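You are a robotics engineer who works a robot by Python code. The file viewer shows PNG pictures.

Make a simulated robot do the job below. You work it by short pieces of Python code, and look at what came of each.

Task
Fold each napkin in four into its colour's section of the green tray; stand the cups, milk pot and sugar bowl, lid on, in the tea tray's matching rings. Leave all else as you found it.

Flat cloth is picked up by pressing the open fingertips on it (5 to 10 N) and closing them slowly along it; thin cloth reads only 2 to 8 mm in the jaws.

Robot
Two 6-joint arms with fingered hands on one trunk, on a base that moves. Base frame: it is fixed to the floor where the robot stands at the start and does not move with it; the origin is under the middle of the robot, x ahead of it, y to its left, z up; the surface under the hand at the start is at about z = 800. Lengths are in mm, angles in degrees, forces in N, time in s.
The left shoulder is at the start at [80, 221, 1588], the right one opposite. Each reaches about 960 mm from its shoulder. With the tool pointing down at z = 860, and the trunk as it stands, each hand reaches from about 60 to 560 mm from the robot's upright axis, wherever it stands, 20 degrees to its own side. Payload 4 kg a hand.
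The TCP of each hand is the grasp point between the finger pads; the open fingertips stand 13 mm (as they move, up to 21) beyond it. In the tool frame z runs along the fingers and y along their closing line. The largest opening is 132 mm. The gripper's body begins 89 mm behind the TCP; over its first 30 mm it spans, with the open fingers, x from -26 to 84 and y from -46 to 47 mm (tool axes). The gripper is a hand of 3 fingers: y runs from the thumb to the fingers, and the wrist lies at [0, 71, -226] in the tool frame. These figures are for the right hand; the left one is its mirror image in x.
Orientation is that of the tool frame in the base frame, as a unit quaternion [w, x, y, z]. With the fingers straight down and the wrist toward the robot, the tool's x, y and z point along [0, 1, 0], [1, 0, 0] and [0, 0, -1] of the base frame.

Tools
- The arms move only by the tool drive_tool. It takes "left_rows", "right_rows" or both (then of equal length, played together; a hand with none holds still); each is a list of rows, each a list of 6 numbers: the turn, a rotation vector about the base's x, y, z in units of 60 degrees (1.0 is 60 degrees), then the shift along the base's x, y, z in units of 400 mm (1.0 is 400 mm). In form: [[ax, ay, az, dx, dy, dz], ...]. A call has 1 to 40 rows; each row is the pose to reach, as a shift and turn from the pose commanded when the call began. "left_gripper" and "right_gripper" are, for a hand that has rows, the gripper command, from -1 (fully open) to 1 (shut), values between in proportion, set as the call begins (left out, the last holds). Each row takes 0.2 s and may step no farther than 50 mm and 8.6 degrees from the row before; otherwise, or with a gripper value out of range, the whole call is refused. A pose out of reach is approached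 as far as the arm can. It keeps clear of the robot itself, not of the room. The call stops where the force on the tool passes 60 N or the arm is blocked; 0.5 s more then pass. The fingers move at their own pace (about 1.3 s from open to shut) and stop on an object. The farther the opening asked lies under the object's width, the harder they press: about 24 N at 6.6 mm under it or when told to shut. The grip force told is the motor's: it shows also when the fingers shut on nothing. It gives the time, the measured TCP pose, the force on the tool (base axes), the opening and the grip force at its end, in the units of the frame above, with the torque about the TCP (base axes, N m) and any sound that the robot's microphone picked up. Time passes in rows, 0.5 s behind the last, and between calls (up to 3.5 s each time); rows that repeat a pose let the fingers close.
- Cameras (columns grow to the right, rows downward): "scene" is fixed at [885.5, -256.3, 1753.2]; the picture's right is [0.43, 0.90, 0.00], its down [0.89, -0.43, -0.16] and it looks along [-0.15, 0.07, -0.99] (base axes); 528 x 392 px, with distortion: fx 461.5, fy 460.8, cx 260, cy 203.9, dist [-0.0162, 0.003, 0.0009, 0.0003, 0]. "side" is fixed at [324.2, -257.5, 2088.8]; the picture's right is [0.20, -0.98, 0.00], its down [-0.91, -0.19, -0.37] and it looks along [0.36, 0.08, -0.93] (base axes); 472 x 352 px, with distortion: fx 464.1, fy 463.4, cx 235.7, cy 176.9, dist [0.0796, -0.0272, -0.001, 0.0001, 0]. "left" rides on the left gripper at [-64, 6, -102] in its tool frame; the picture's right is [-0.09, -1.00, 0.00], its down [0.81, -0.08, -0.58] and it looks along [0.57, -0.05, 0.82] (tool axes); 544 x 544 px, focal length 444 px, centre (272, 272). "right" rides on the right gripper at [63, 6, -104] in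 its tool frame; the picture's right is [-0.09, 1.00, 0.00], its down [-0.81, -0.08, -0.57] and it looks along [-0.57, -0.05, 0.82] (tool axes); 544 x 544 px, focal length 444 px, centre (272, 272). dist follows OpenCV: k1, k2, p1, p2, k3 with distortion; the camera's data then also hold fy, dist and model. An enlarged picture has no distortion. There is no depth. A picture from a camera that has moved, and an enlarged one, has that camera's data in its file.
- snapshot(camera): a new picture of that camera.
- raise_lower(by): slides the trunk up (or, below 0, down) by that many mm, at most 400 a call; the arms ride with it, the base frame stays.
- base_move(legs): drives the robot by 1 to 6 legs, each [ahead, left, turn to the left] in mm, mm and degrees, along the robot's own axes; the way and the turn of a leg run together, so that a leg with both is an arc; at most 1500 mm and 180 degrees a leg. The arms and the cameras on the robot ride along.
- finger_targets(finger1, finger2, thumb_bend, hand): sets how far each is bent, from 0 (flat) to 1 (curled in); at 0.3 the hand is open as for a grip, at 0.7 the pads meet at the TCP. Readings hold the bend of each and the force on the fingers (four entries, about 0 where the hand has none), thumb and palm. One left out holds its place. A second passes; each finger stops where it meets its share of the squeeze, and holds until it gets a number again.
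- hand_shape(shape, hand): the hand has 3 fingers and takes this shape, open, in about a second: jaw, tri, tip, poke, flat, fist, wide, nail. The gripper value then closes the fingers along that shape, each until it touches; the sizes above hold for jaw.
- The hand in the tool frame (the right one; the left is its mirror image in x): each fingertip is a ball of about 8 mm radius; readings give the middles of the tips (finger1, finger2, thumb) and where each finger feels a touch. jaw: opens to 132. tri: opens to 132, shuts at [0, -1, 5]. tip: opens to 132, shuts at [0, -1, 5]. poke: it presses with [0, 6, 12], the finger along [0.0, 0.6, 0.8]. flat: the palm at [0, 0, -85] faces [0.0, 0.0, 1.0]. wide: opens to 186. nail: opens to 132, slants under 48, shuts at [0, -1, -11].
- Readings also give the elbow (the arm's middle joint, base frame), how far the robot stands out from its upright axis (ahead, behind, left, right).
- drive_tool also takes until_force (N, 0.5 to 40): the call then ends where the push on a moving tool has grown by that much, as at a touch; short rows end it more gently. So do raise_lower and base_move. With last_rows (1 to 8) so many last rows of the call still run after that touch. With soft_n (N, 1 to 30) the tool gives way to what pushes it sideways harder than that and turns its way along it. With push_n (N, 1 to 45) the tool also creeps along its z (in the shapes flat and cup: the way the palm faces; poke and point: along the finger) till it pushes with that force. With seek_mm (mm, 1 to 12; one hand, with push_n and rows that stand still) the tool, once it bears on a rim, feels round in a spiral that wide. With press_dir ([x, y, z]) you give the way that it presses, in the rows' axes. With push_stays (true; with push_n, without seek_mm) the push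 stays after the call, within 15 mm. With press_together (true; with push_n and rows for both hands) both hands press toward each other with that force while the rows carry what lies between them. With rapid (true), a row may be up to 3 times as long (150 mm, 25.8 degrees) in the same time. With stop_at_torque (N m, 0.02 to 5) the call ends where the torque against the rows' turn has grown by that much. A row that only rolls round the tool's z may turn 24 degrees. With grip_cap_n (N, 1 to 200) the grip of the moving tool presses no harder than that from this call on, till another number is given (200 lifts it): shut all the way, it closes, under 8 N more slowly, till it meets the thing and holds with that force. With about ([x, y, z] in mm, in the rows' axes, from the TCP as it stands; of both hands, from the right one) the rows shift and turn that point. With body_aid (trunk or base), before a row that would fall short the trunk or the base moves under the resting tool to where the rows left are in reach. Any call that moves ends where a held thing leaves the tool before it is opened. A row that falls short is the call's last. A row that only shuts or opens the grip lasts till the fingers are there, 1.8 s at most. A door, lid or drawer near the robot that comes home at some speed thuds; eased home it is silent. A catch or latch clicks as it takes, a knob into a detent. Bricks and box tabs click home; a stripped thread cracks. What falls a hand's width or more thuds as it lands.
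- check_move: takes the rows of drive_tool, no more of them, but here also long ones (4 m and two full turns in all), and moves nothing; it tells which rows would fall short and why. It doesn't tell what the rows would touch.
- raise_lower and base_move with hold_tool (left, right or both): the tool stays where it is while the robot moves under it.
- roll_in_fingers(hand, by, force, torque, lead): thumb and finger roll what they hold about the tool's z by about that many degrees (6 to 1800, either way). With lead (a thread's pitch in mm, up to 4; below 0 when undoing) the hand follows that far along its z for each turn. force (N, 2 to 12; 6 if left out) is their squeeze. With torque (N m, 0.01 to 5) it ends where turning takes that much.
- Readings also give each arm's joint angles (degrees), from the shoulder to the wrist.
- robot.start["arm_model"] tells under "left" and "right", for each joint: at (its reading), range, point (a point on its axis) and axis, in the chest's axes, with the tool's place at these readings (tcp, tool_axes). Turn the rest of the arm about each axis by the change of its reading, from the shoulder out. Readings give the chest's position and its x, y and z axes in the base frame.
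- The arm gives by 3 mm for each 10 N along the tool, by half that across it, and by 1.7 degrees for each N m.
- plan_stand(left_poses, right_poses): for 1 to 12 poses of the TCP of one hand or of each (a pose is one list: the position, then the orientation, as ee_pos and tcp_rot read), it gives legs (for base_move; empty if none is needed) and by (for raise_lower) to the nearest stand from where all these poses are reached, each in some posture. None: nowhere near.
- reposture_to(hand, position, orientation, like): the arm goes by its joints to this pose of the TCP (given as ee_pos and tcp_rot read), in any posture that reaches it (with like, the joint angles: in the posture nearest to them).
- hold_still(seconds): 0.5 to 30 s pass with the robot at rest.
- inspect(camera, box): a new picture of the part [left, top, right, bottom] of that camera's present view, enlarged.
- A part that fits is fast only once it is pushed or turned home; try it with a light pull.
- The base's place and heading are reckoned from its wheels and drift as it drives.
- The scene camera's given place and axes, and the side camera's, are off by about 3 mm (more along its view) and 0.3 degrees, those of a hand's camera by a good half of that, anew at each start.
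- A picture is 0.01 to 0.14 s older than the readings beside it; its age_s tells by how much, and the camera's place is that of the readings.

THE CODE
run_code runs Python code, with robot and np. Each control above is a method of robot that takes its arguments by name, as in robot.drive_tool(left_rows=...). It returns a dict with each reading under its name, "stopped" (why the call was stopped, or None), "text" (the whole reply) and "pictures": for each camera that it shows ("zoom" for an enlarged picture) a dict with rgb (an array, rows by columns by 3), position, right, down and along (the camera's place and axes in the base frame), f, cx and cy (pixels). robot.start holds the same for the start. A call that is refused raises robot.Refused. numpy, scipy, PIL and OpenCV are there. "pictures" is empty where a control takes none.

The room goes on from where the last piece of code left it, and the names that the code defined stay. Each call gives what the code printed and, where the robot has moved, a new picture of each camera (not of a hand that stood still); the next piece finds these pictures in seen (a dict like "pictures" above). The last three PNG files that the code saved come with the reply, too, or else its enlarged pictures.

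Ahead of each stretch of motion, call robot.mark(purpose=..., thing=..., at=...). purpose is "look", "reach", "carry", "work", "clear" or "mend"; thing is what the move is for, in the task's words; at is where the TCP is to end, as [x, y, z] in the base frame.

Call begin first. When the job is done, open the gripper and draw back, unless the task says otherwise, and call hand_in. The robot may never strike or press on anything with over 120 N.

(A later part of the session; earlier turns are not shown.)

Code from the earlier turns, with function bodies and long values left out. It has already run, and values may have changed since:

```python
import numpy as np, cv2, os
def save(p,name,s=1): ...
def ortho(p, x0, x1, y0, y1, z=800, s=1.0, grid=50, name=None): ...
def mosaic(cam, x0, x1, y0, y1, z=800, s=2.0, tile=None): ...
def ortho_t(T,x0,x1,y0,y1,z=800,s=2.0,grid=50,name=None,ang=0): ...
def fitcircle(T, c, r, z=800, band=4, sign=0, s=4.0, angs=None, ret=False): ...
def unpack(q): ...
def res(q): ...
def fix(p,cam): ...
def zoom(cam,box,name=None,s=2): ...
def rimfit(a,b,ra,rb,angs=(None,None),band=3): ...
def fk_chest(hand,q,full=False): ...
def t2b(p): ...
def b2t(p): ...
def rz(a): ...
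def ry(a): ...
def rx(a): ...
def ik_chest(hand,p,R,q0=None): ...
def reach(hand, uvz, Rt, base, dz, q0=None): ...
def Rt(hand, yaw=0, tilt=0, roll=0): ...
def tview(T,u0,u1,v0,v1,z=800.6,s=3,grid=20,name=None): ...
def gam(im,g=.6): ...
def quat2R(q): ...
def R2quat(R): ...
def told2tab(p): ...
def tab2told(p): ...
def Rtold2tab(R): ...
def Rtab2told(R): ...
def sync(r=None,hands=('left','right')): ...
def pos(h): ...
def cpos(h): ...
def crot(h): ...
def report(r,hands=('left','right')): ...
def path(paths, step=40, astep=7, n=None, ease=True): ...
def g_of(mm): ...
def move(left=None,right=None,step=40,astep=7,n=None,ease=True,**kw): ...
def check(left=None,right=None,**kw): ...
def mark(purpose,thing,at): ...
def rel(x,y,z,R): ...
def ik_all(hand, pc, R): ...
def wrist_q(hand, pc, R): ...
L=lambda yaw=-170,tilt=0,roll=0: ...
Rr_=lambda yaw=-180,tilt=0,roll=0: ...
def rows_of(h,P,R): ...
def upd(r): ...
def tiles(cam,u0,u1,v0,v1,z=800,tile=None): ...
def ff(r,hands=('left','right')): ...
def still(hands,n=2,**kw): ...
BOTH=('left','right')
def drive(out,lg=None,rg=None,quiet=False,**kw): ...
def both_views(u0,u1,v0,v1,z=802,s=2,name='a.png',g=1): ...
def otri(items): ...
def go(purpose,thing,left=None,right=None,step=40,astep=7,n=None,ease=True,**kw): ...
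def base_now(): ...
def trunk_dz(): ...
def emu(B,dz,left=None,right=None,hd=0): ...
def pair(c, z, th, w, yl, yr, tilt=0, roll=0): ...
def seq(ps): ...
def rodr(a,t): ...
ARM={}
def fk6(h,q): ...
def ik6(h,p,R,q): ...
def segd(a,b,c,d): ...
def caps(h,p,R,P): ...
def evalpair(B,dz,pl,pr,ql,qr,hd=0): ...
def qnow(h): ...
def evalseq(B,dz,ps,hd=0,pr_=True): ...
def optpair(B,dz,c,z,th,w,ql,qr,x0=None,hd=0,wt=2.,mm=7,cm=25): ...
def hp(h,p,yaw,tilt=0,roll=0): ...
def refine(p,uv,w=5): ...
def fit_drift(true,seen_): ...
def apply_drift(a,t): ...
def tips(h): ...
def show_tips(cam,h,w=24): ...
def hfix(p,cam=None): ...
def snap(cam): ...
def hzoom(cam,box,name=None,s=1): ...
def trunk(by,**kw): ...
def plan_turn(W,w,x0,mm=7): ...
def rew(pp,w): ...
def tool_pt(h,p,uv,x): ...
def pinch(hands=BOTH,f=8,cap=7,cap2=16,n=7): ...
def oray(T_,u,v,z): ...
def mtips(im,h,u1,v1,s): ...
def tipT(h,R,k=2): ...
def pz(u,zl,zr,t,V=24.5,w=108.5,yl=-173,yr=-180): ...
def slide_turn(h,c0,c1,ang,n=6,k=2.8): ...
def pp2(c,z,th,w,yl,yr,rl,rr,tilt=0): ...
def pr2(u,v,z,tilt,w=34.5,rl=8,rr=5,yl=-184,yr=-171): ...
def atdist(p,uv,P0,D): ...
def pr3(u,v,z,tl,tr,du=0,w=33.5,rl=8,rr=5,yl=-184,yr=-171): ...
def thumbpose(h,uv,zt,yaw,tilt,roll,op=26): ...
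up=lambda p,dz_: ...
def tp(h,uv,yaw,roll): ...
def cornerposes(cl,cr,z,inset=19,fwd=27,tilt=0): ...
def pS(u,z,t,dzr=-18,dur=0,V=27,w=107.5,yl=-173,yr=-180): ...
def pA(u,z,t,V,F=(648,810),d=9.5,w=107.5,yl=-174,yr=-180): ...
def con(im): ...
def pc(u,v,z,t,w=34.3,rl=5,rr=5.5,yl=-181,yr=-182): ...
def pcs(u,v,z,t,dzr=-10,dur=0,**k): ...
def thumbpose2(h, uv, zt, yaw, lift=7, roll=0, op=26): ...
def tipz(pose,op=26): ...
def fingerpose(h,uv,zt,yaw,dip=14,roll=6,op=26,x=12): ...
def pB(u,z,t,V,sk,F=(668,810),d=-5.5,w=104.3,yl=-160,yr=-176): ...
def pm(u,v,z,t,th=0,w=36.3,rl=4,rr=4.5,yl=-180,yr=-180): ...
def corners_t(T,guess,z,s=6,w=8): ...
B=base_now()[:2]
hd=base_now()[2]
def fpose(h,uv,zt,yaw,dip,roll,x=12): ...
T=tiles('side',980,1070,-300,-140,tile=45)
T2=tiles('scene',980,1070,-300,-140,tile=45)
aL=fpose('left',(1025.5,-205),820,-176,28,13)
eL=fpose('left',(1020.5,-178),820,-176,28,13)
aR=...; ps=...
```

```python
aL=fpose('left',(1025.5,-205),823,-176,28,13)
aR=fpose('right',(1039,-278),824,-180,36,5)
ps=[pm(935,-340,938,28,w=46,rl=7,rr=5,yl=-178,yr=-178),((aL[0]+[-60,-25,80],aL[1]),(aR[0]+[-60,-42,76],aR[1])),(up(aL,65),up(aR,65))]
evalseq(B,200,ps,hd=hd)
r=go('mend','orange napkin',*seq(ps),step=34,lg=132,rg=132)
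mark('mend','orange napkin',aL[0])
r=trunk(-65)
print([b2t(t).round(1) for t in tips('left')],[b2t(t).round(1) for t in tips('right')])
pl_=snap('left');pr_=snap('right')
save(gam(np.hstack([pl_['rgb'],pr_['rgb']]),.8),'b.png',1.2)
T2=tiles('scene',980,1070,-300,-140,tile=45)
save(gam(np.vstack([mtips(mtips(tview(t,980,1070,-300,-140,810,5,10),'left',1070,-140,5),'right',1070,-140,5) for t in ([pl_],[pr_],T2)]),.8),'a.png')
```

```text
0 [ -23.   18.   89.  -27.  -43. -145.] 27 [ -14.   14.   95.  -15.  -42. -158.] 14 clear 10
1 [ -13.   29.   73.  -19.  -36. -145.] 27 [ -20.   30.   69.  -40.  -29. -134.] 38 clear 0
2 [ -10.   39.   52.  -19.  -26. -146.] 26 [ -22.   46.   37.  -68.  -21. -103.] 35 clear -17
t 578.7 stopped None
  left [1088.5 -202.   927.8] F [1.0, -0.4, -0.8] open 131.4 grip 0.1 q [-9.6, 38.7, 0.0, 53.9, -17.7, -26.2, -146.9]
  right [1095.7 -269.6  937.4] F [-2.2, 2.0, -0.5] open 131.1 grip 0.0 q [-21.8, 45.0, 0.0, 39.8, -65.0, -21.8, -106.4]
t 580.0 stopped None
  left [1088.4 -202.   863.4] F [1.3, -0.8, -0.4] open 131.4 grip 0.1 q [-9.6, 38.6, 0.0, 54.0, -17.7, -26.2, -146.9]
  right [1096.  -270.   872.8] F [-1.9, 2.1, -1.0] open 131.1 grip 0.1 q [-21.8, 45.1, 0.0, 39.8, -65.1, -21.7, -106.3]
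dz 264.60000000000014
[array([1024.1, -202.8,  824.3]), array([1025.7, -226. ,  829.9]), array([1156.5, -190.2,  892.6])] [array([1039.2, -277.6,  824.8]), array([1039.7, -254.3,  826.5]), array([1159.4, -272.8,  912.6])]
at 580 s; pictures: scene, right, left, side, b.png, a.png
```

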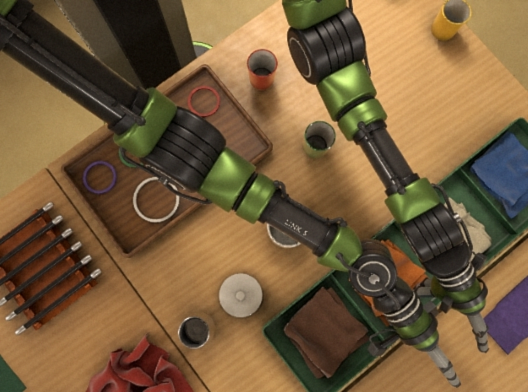

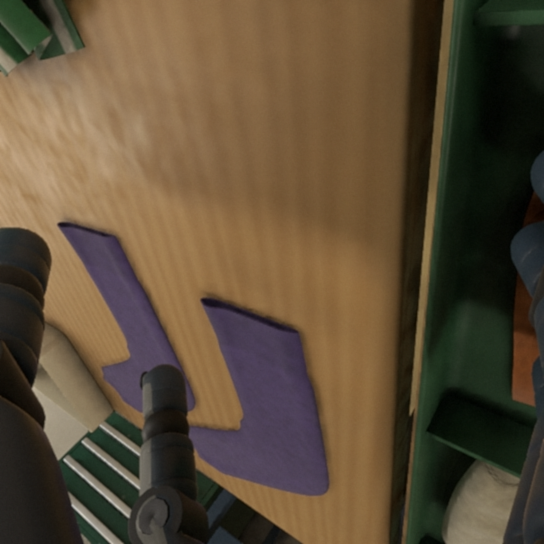

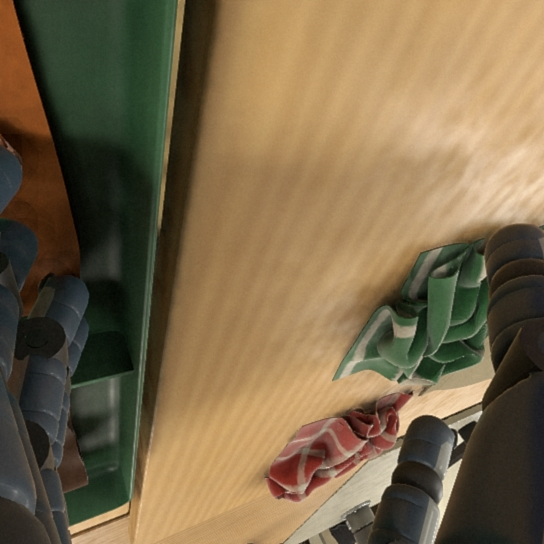

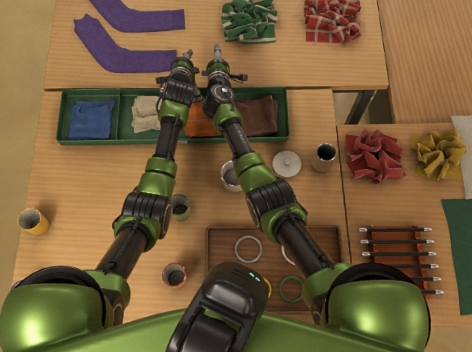

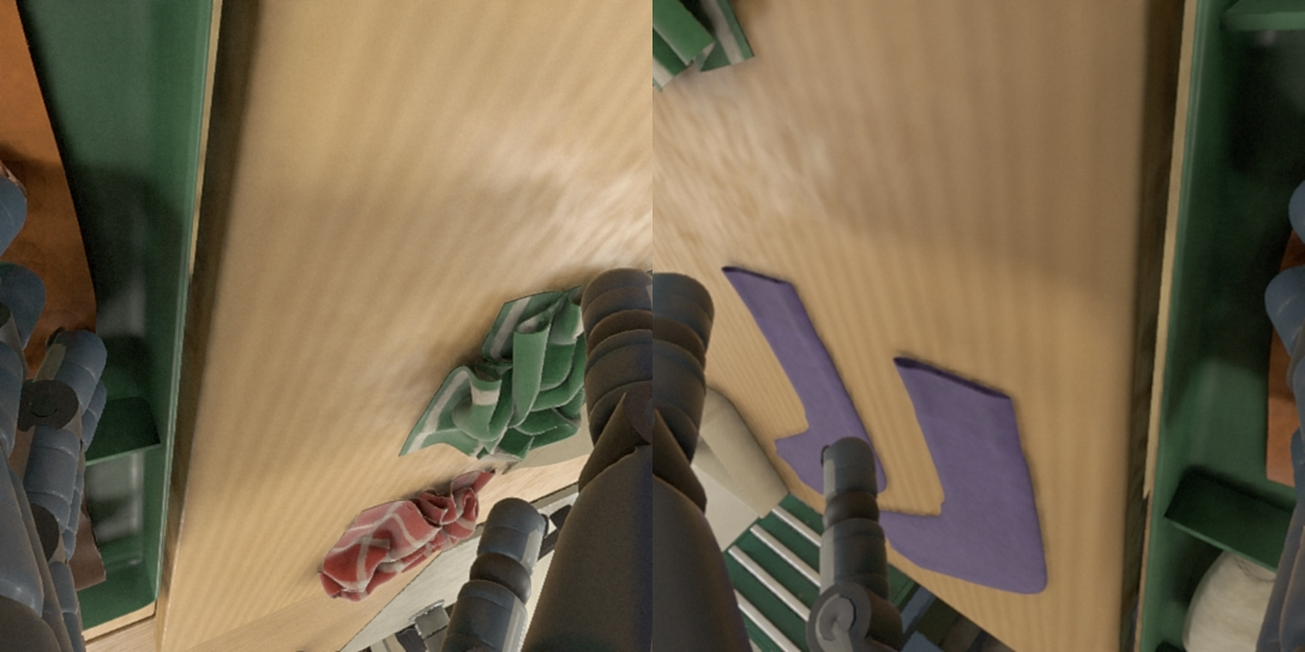

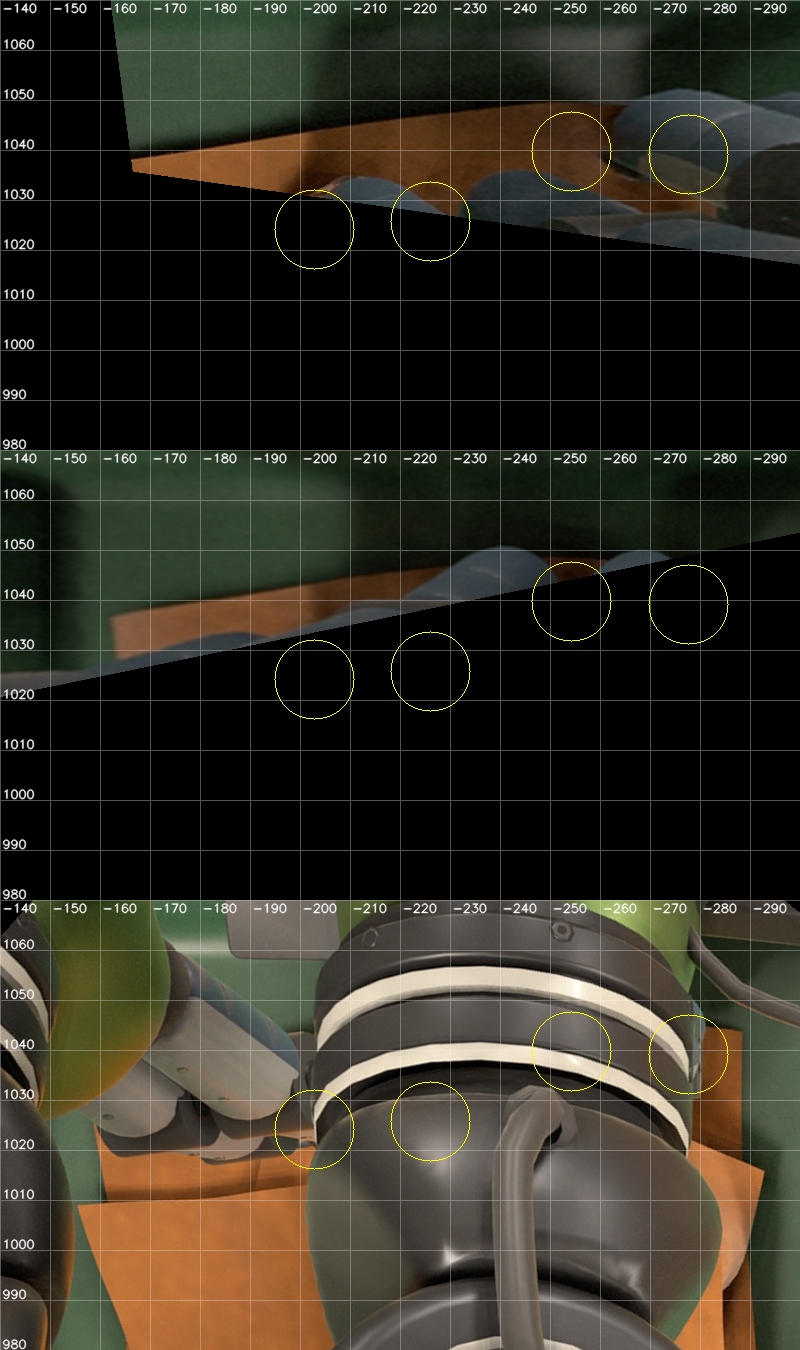

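```python
mark('mend','orange napkin',pos('left')+[-3,25,-7])
r=move(left=[cpos('left')+[1,-1.5,-5.5]],right=[cpos('right')+[0,0,-7]],n=2,ease=False,quiet=True)
r=still(BOTH,4,push_n=5,press_dir=[0,0,-1]);ff(r)
print([b2t(t).round(1) for t in tips('left')],[b2t(t).round(1) for t in tips('right')])
r=move(left=[cpos('left')+[-3,27,0]],right=[cpos('right')],n=5,ease=False,push_n=5,press_dir=[0,0,-1]);ff(r)
print([b2t(t).round(1) for t in tips('left')],[b2t(t).round(1) for t in tips('right')])
pl_=snap('left');pr_=snap('right')
save(gam(np.hstack([pl_['rgb'],pr_['rgb']]),.8),'b.png',1.2)
T2=tiles('scene',900,1070,-300,-130,tile=45)
save(gam(mtips(mtips(tview(T2,900,1070,-300,-130,810,5,10),'left',1070,-130,5),'right',1070,-130,5),.8),'a.png')
```

```text
t 581.9 stopped None
  left [1089.2 -203.4  853.6] F [1.1, -0.3, 5.0] open 131.4 grip 0.1 q [-9.6, 39.8, 0.0, 50.2, -19.1, -24.0, -145.3]
  right [1095.7 -269.2  861.5] F [-2.8, 1.0, 6.8] open 131.1 grip 0.1 q [-21.8, 46.9, 0.0, 34.1, -73.2, -20.4, -97.6]
   left fingers [0.0, 0.0, 0.0, 0.0, 0.1, 0.0] tips [[-12.2, 72.7, 5.2], [11.7, 74.0, 4.1], [-0.3, -74.9, 4.2]] tq [0.11, 0.45, 0.03]
   right fingers [0.1, 0.1, 0.1, 0.2, 0.0, 0.1] tips [[12.0, 73.0, 5.5], [-11.6, 73.5, 5.5], [-0.8, -74.7, 4.7]] tq [-0.29, 0.25, -0.19]
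[array([1026.4, -204. ,  814.6]), array([1026.3, -227.3,  820.4]), array([1157.4, -191.8,  882.5])] [array([1039.6, -277.2,  813.6]), array([1039.2, -253.7,  815.4]), array([1159.2, -271.8,  901.1])]
t 583.5 stopped None
  left [1086.9 -177.6  854. ] F [1.8, -3.0, 4.3] open 131.8 grip 0.1 q [-7.2, 38.2, 0.0, 53.1, -13.4, -24.9, -151.0]
  right [1096.2 -268.8  861.6] F [-2.1, 2.4, 4.7] open 131.4 grip 0.0 q [-21.8, 47.0, 0.0, 34.2, -72.6, -20.6, -98.0]
   left fingers [0.0, 0.1, 0.1, 0.0, 0.0, 0.1] tips [[-11.6, 74.3, 5.3], [11.7, 74.0, 4.1], [-0.3, -74.9, 4.2]] tq [-0.06, 0.34, 0.21]
   right fingers [0.0, 0.1, 0.1, 0.0, 0.1, 0.0] tips [[10.9, 72.4, 5.8], [-11.6, 73.5, 5.5], [-0.8, -74.7, 4.7]] tq [-0.12, 0.11, -0.24]
[array([1022.6, -179.8,  814.6]), array([1024. , -202.1,  821.2]), array([1155.2, -165.5,  882.6])] [array([1040.6, -275.4,  814. ]), array([1039.6, -252.9,  815.7]), array([1159.8, -271.7,  901.1])]
at 584 s; pictures: scene, right, left, side, b.png, a.png
```

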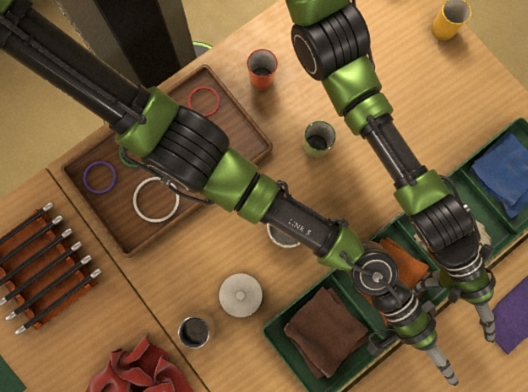

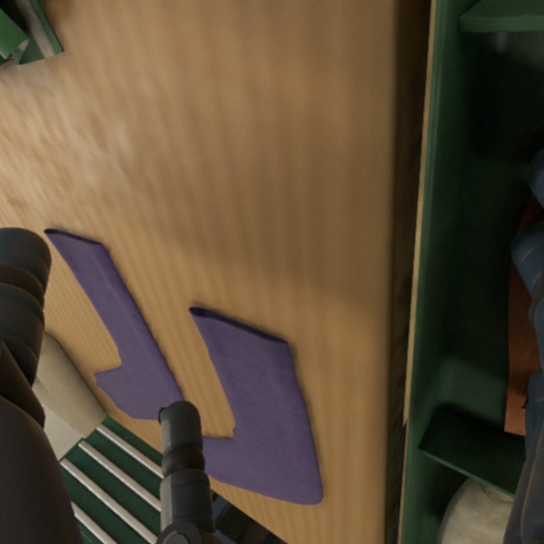

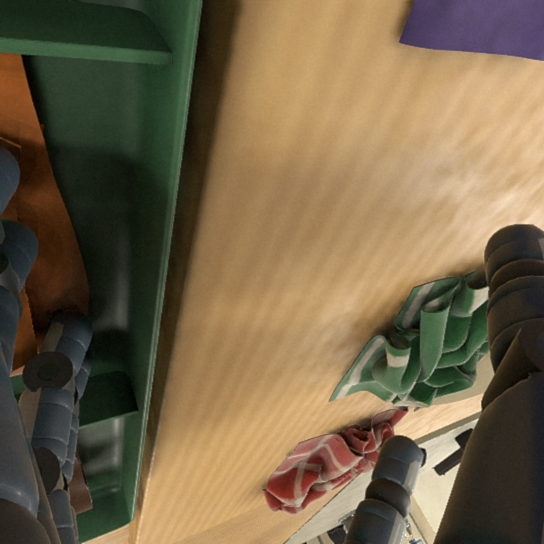

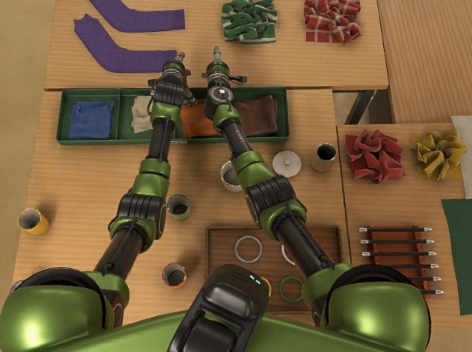

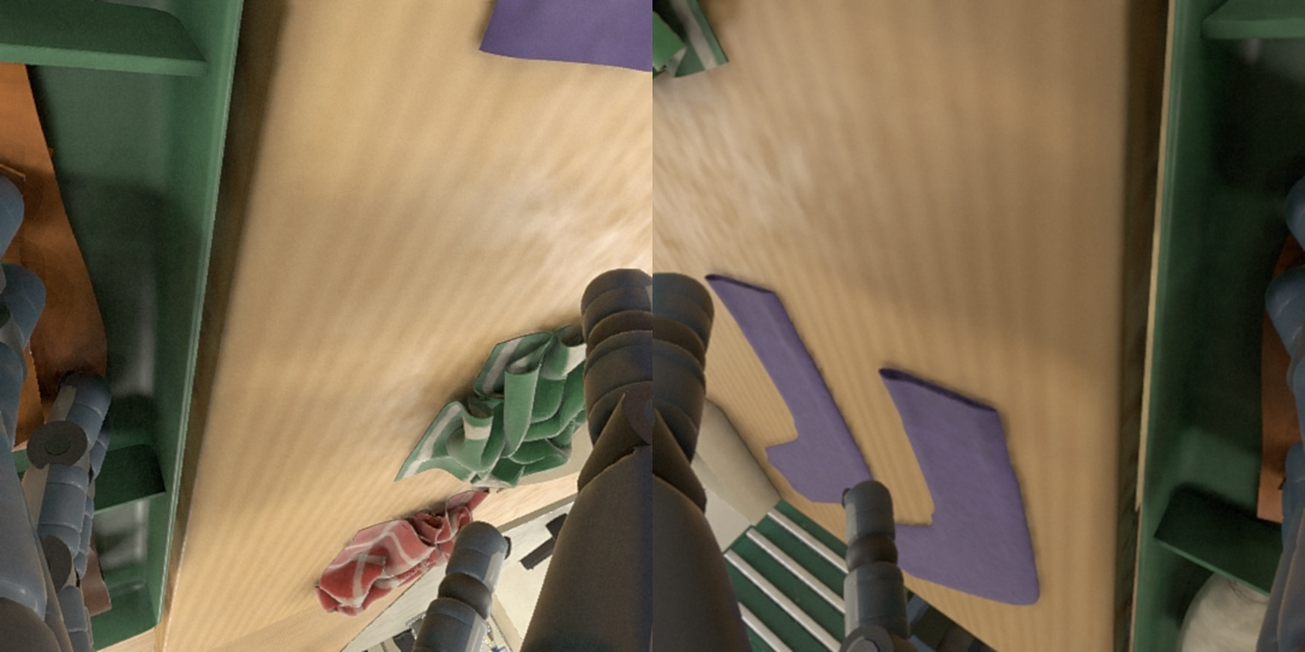

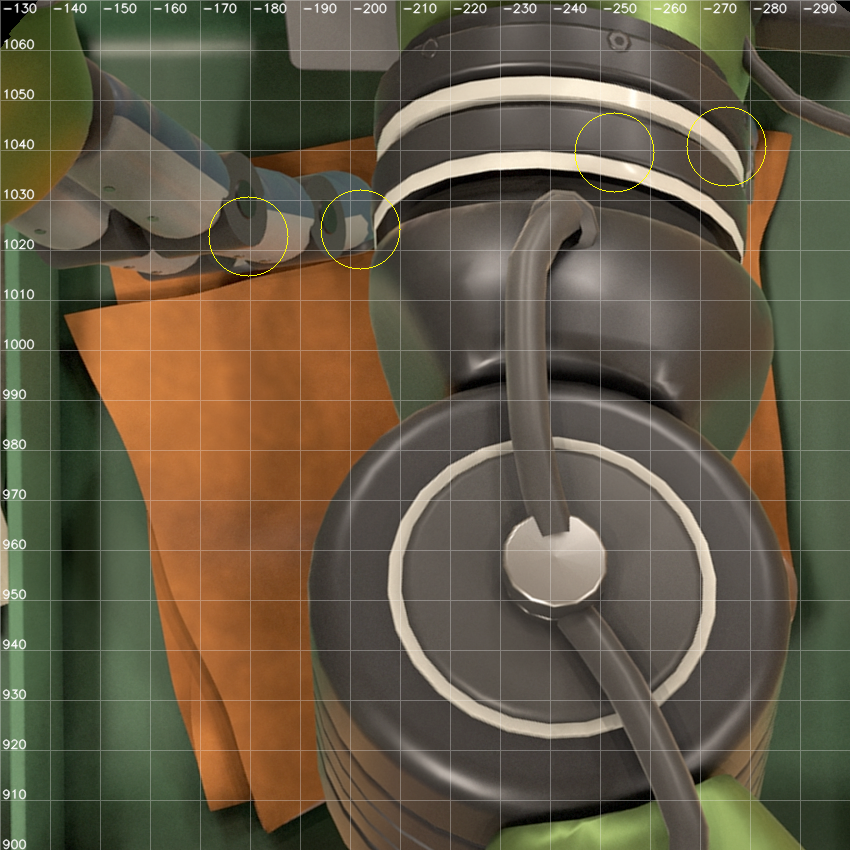

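```python
sync()
mark('clear','orange napkin',pos('left')+[0,0,90])
r=trunk(90)
pl=[(cpos('left')+[-60,0,15],crot('left')),((900,-150,965),Rt('left',-174,14,4))]
pr=[(cpos('right')+[-60,-18,15],crot('right')),((900,-340,970),Rt('right',-176,16,3))]
r=go('clear','orange napkin',pl,pr,step=40,lg=90,rg=90)
T=tiles('side',880,1080,-330,-120,tile=50);T2=tiles('scene',880,1080,-330,-120,tile=50)
pl_=snap('left');pr_=snap('right')
save(gam(np.hstack([tview(t,880,1080,-330,-120,810,3.5,10) for t in (T,T2)]),.9),'a.png')
save(gam(np.hstack([pl_['rgb'],pr_['rgb']]),.8),'b.png',1.2)
```

```text
t 585.8 stopped None
  left [1087.  -176.1  938.8] F [1.6, -0.8, -1.3] open 131.8 grip 0.2 q [-7.2, 37.5, 0.0, 53.7, -14.1, -24.0, -150.8]
  right [1096.9 -269.8  947.5] F [-1.6, 2.0, -1.2] open 131.4 grip 0.1 q [-21.8, 46.4, 0.0, 34.8, -73.8, -20.4, -96.9]
dz 175.5
t 588.7 stopped None
  left [ 899.2 -150.   966. ] F [1.4, -0.8, -0.8] open 91.5 grip 0.0 q [-8.4, 15.0, 0.0, 100.0, -8.7, -61.8, -163.6]
  right [ 898.7 -340.4  970.6] F [-0.8, 1.0, -0.6] open 91.5 grip 0.1 q [-20.6, 17.6, 0.0, 96.2, -19.6, -60.7, -153.5]
at 589 s; pictures: scene, right, left, side, a.png, b.png
```

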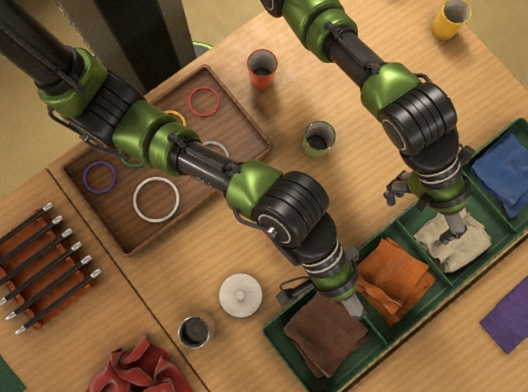

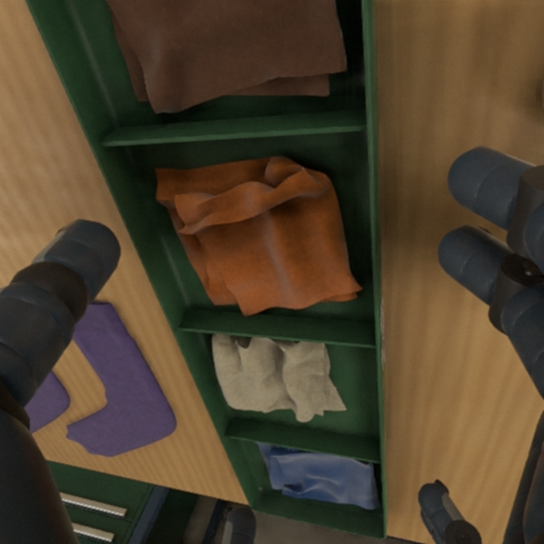

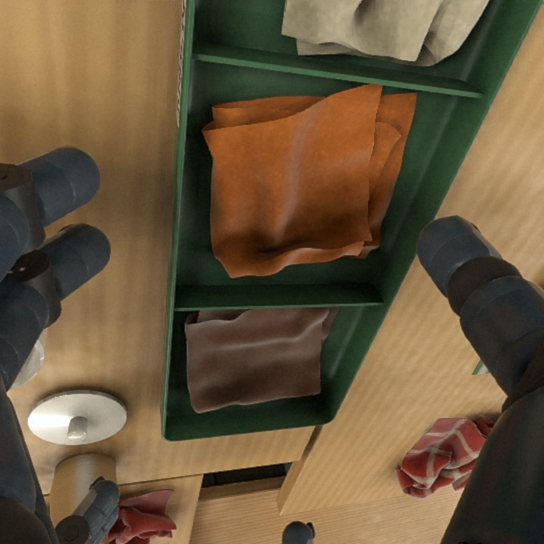

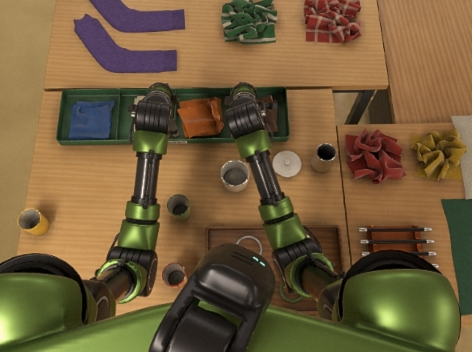

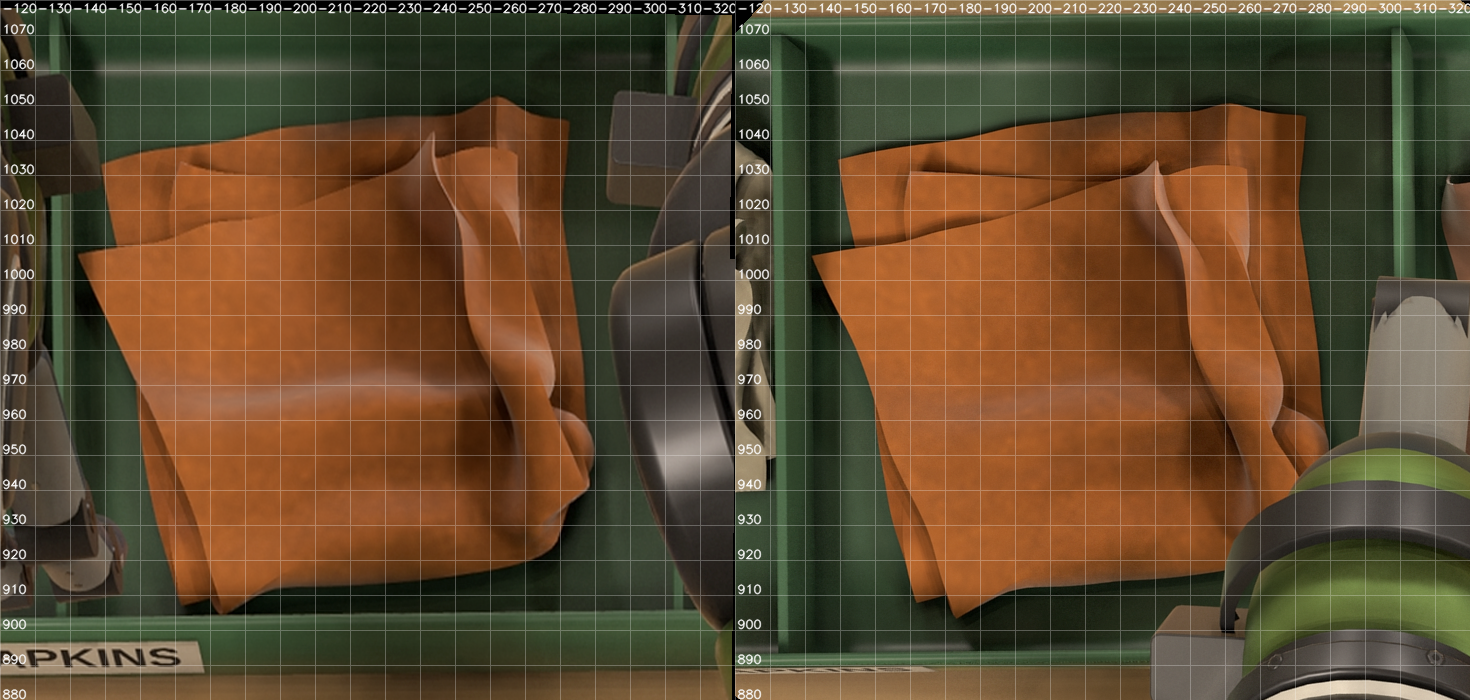

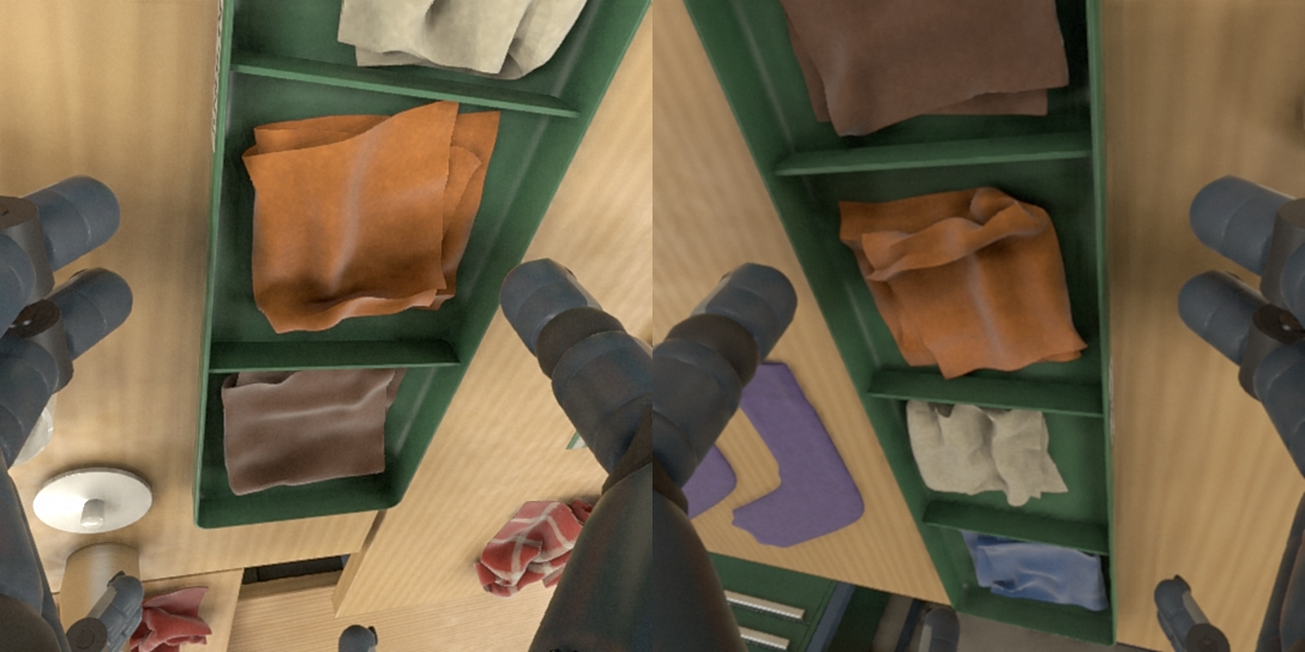

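```python
aL=fpose('left',(1025,-184),823,-176,28,18)
aR=fpose('right',(1020,-255),838,-180,34,-5,x=-12)
print(tipz(aL,131),tipz(aR,131))
ps=[((aL[0]+[-80,10,112],aL[1]),(aR[0]+[-80,-26,98],aR[1])),(up(aL,89),up(aR,89))]
evalseq(B,175.5,ps,hd=hd);evalseq(B,265,[(aL,aR),(up(aL,-8),up(aR,-22)),(up(aL,-8),(aR[0]+[0,-30,-22],aR[1]))],hd=hd)
r=go('mend','orange napkin',*seq(ps),step=36,lg=132,rg=132)
mark('mend','orange napkin',aL[0])
r=trunk(-89)
print([b2t(t).round(1) for t in tips('left')],[b2t(t).round(1) for t in tips('right')])
T2=tiles('scene',960,1070,-300,-130,tile=45);T=tiles('side',960,1070,-300,-130,tile=45)
save(gam(np.vstack([mtips(mtips(tview(t,960,1070,-300,-130,810,5,10),'left',1070,-130,5),'right',1070,-130,5) for t in (T2,T)]),.8),'a.png')
```

```text
[[1026.4 -206.6  830.8]
 [1024.8 -183.9  823.4]
 [1156.3 -164.8  891.4]] [[1019.7 -278.9  840.5]
 [1019.7 -255.   838.4]
 [1142.6 -259.6  923. ]]
0 [  -6.   23.   82.   -4.  -38. -156.] 16 [ -26.   28.   74.  -44.  -39. -140.] 32 clear 26
1 [  -6.   38.   54.   -7.  -24. -154.] 18 [ -25.   46.   42.  -61.  -29. -120.] 40 clear -9
0 [  -6.   38.   54.   -7.  -25. -154.] 18 [ -25.   46.   42.  -61.  -29. -120.] 40 clear -9
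1 [  -6.   38.   52.   -7.  -23. -153.] 19 [ -25.   47.   35.  -70.  -27. -110.] 33 clear -9
2 [  -6.   38.   52.   -7.  -23. -153.] 19 [ -22.   43.   42.  -61.  -26. -119.] 40 clear 20
t 591.8 stopped None
  left [1087.5 -179.6  952.4] F [1.1, -0.8, -1.6] open 131.1 grip 0.1 q [-6.3, 37.3, 0.0, 55.8, -7.0, -25.5, -153.3]
  right [1077.4 -263.2  974.1] F [-1.8, 1.9, -1.1] open 131.1 grip 0.0 q [-25.0, 43.9, 0.0, 44.9, -59.7, -29.5, -121.4]
t 593.6 stopped None
  left [1087.8 -180.2  863.9] F [1.8, 0.1, -1.6] open 131.1 grip 0.1 q [-6.3, 37.5, 0.0, 55.5, -7.1, -25.4, -153.2]
  right [1076.8 -262.9  886.1] F [-2.2, 1.9, -1.0] open 131.1 grip 0.0 q [-25.0, 43.9, 0.0, 45.1, -59.4, -29.6, -121.6]
dz 264.5
[array([1023.5, -184.4,  824.1]), array([1025.2, -208.1,  831.3]), array([1155.5, -166.4,  892.3])] [array([1018.9, -278.9,  841.3]), array([1018.5, -254.4,  839.3]), array([1141.5, -259.1,  925.7])]
at 594 s; pictures: scene, right, left, side, a.png
```

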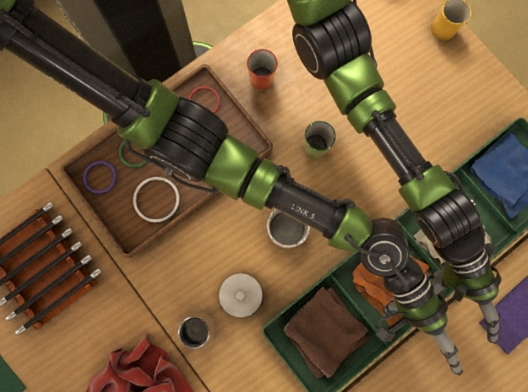

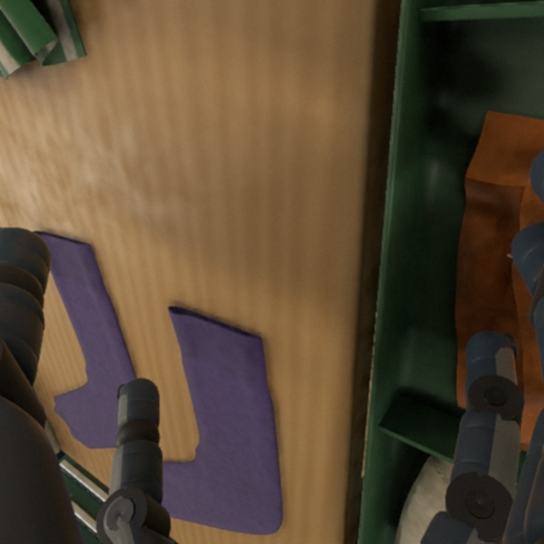

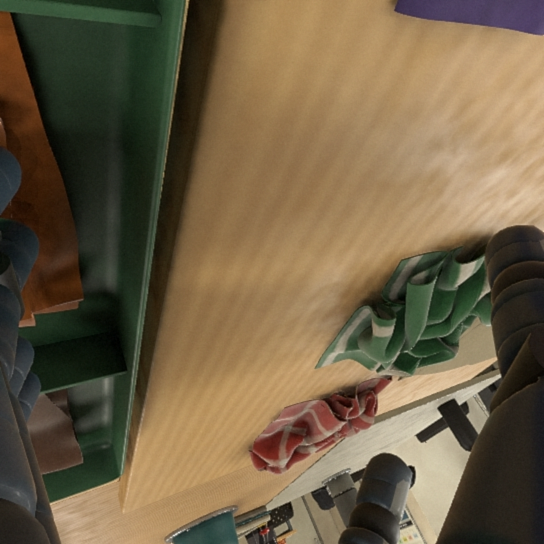

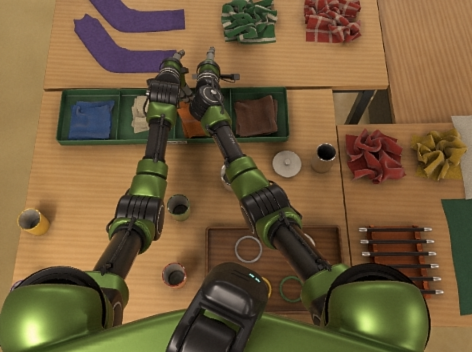

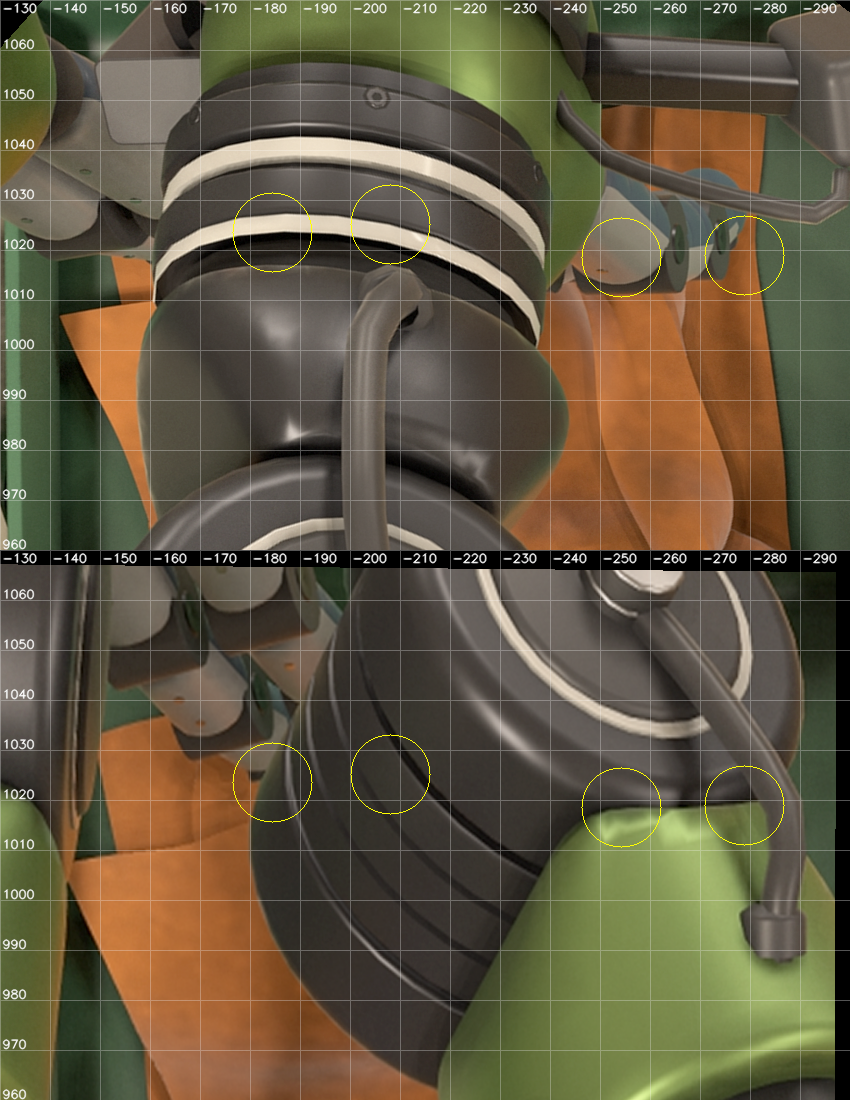

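```python
mark('mend','orange napkin',pos('right')+[0,-26,-23])
r=move(left=[cpos('left')+[1.5,0,-7]],right=[cpos('right')+[1.5,1.5,-21]],n=3,ease=False,quiet=True)
r=still(BOTH,3,push_n=4.5,press_dir=[0,0,-1]);ff(r)
print([b2t(t).round(1) for t in tips('left')],[b2t(t).round(1) for t in tips('right')])
r=move(left=[cpos('left')],right=[cpos('right')+[2,-27,0]],n=5,ease=False,push_n=4.5,press_dir=[0,0,-1]);ff(r)
print([b2t(t).round(1) for t in tips('left')],[b2t(t).round(1) for t in tips('right')])
pl_=snap('left');pr_=snap('right')
save(gam(np.hstack([pl_['rgb'],pr_['rgb']]),.7),'b.png',1.2)
T2=tiles('scene',930,1070,-310,-130,tile=45);T=tiles('side',930,1070,-310,-130,tile=45)
save(gam(np.hstack([mtips(mtips(tview(t,930,1070,-310,-130,810,4.2,10),'left',1070,-130,4.2),'right',1070,-130,4.2) for t in (T2,T)]),.8),'a.png')
```

```text
t 595.8 stopped None
  left [1088.8 -180.6  853.7] F [1.7, -0.1, 5.1] open 130.8 grip 0.1 q [-6.3, 38.4, 0.0, 52.2, -7.5, -23.4, -152.8]
  right [1078.5 -260.7  860.9] F [-2.4, 0.9, 3.9] open 131.1 grip 0.1 q [-25.0, 46.6, 0.0, 35.6, -70.4, -26.7, -109.1]
   left fingers [0.0, 0.1, 0.0, 0.0, 0.0, 0.0] tips [[-12.6, 74.5, 5.0], [12.2, 74.7, 5.3], [0.3, -74.6, 4.0]] tq [0.03, 0.58, 0.0]
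   right fingers [0.1, 0.0, 0.0, 0.1, 0.1, 0.1] tips [[12.3, 73.8, 5.4], [-12.3, 74.1, 5.1], [-0.6, -75.8, 3.5]] tq [-0.19, 0.01, -0.11]
[array([1024.2, -184.9,  814.3]), array([1026. , -208.5,  821.5]), array([1156.7, -166.8,  881.7])] [array([1020.4, -276.8,  816.2]), array([1020. , -252.3,  814.3]), array([1143.2, -256.9,  900.3])]
t 597.3 stopped None
  left [1089.5 -181.3  853.9] F [2.2, -2.8, 5.4] open 131.1 grip 0.0 q [-6.3, 38.4, 0.0, 52.1, -7.8, -23.2, -151.9]
  right [1080.3 -285.1  860.6] F [-2.7, 5.4, 3.8] open 131.4 grip 0.1 q [-22.9, 43.9, 0.0, 40.8, -64.0, -25.9, -115.9]
   left fingers [0.0, 0.0, 0.1, 0.0, 0.1, 0.1] tips [[-12.5, 74.9, 4.5], [12.2, 74.7, 5.3], [0.3, -74.6, 4.0]] tq [-0.07, 0.48, 0.19]
   right fingers [0.0, 0.1, 0.0, 0.0, 0.1, 0.0] tips [[12.3, 73.8, 5.4], [-11.6, 72.8, 6.4], [-0.6, -75.8, 3.5]] tq [0.04, 0.0, -0.39]
[array([1024.4, -186.2,  814.8]), array([1026.8, -209.7,  821.9]), array([1157.3, -167. ,  881.8])] [array([1022. , -300.6,  816. ]), array([1023.5, -276.8,  814. ]), array([1145.2, -281.9,  899.8])]
at 597 s; pictures: scene, right, left, side, b.png, a.png
```

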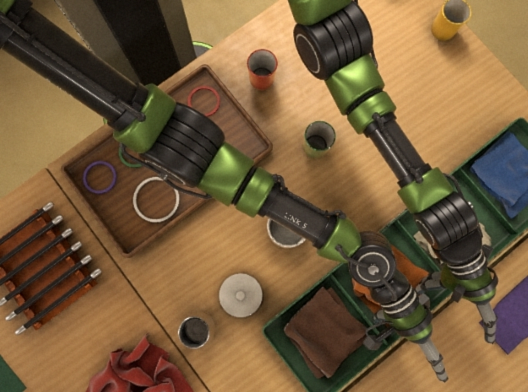

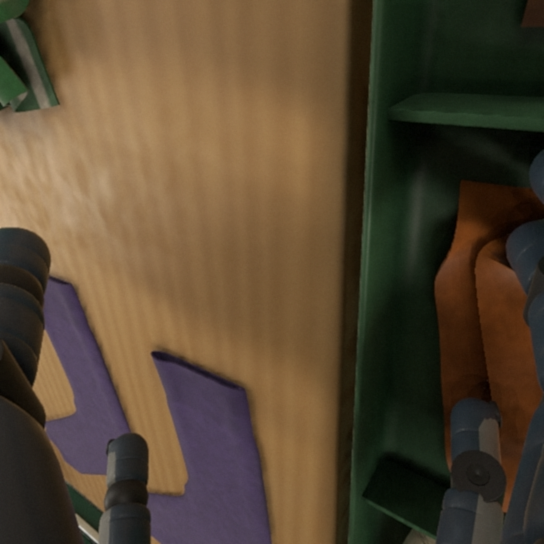

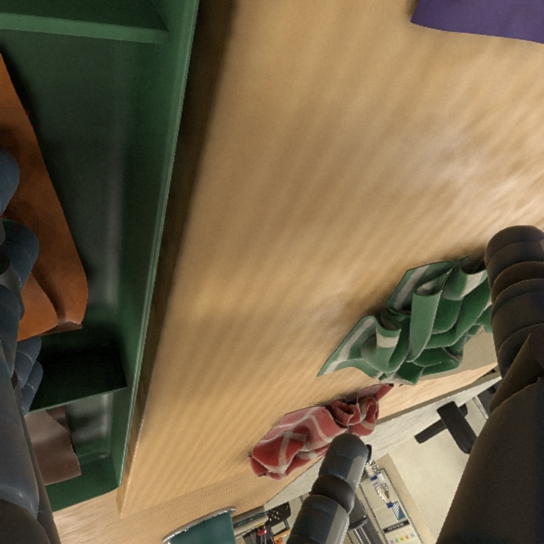

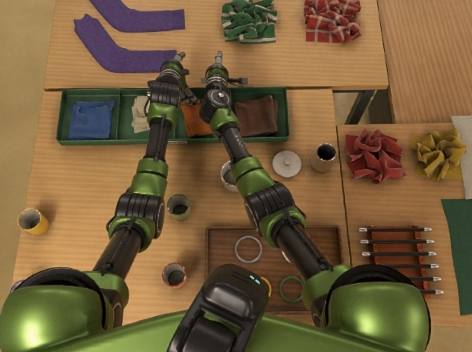

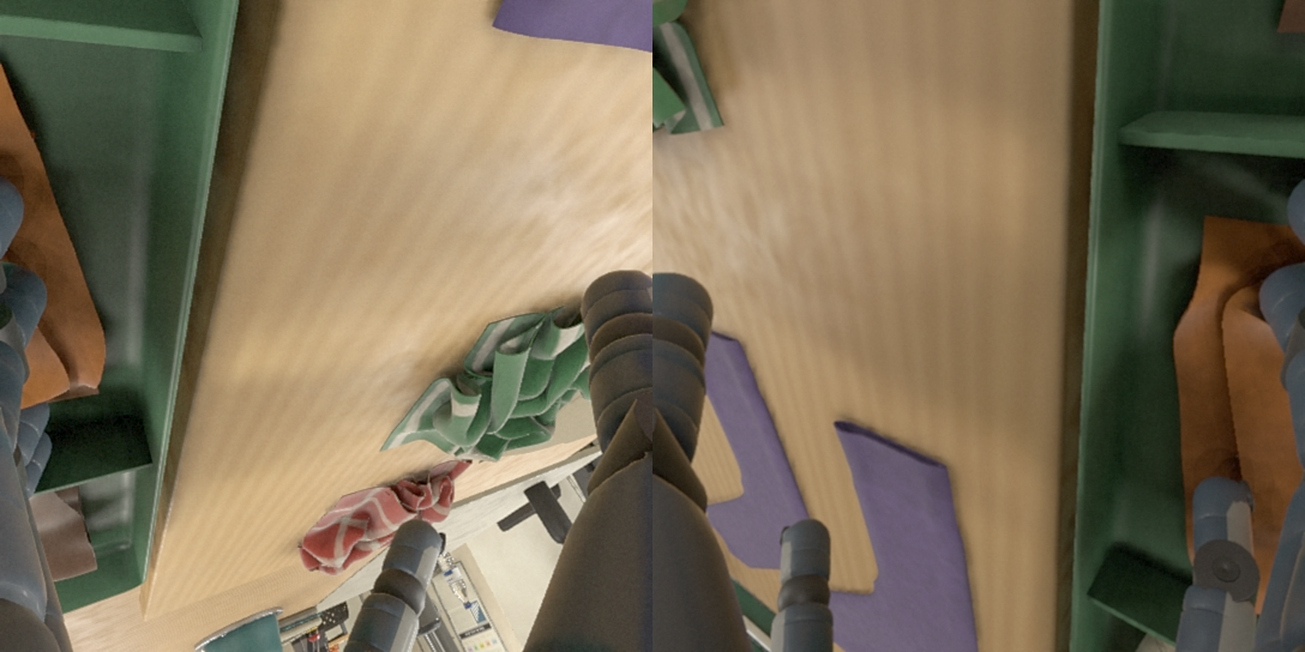

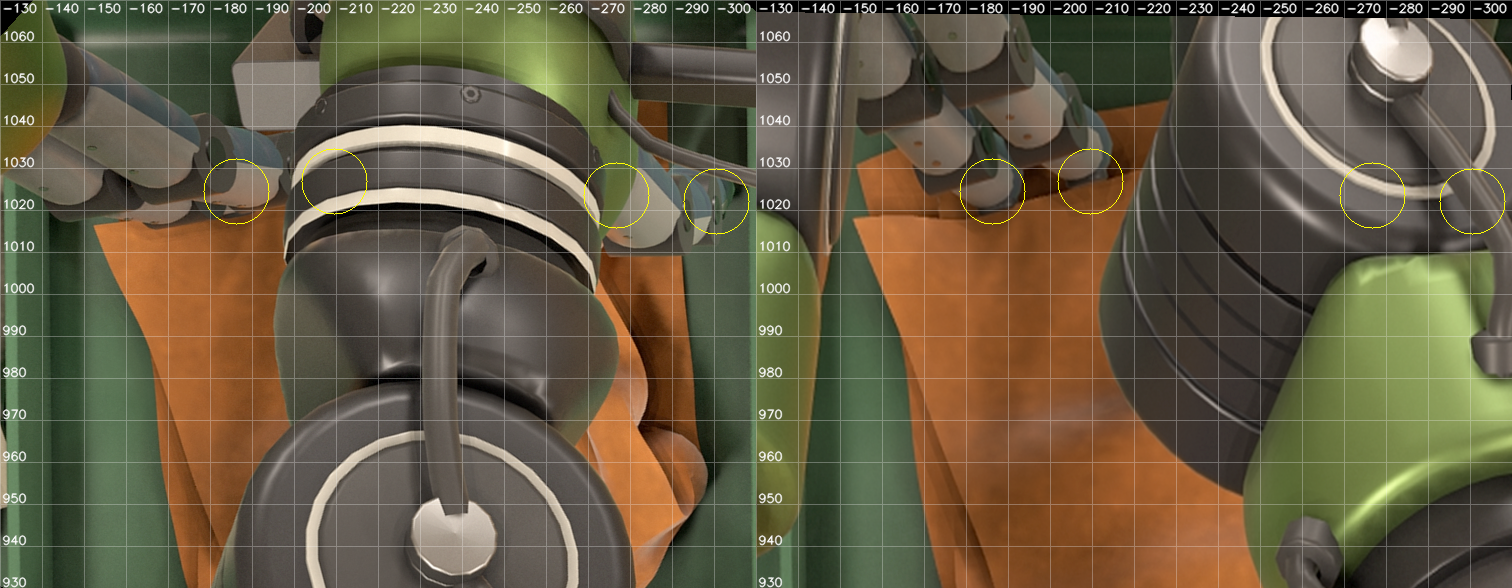

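```python
sync()
mark('clear','orange napkin',pos('left')+[0,0,130])
r=trunk(130)
pl=[(cpos('left')+[-60,8,5],crot('left')),((830,-95,990),Rt('left',-172,8,3))]
pr=[(cpos('right')+[-60,-15,5],crot('right')),((830,-345,995),Rt('right',-174,10,2))]
r=go('clear','orange napkin',pl,pr,step=42,lg=88,rg=88)
T=tiles('side',880,1080,-330,-120,tile=50);T2=tiles('scene',880,1080,-330,-120,tile=50)
pl_=snap('left');pr_=snap('right')
save(gam(np.hstack([tview(t,880,1080,-330,-120,810,3.5,10) for t in (T,T2)]),.9),'a.png')
save(gam(np.hstack([pl_['rgb'],pr_['rgb']]),.8),'b.png',1.2)
```

```text
t 599.4 stopped None
  left [1089.5 -180.4  979.8] F [2.3, -1.3, -1.3] open 130.8 grip 0.1 q [-6.3, 38.0, 0.0, 52.1, -7.9, -22.3, -152.2]
  right [1079.9 -288.4  986.6] F [-2.7, 0.9, -1.5] open 131.1 grip 0.1 q [-22.8, 43.2, 0.0, 41.3, -65.2, -25.5, -115.5]
dz 133.9000000000001
t 602.4 stopped None
  left [829.3 -94.9 991.3] F [0.7, -0.2, -1.5] open 88.7 grip 0.1 q [-2.8, 7.2, 0.0, 109.5, -5.7, -69.2, -167.9]
  right [ 830.3 -345.2  995.8] F [-0.7, 0.9, -0.1] open 88.3 grip 0.0 q [-22.9, 11.5, 0.0, 104.2, -20.7, -70.1, -151.5]
at 602 s; pictures: scene, right, left, side, a.png, b.png
```

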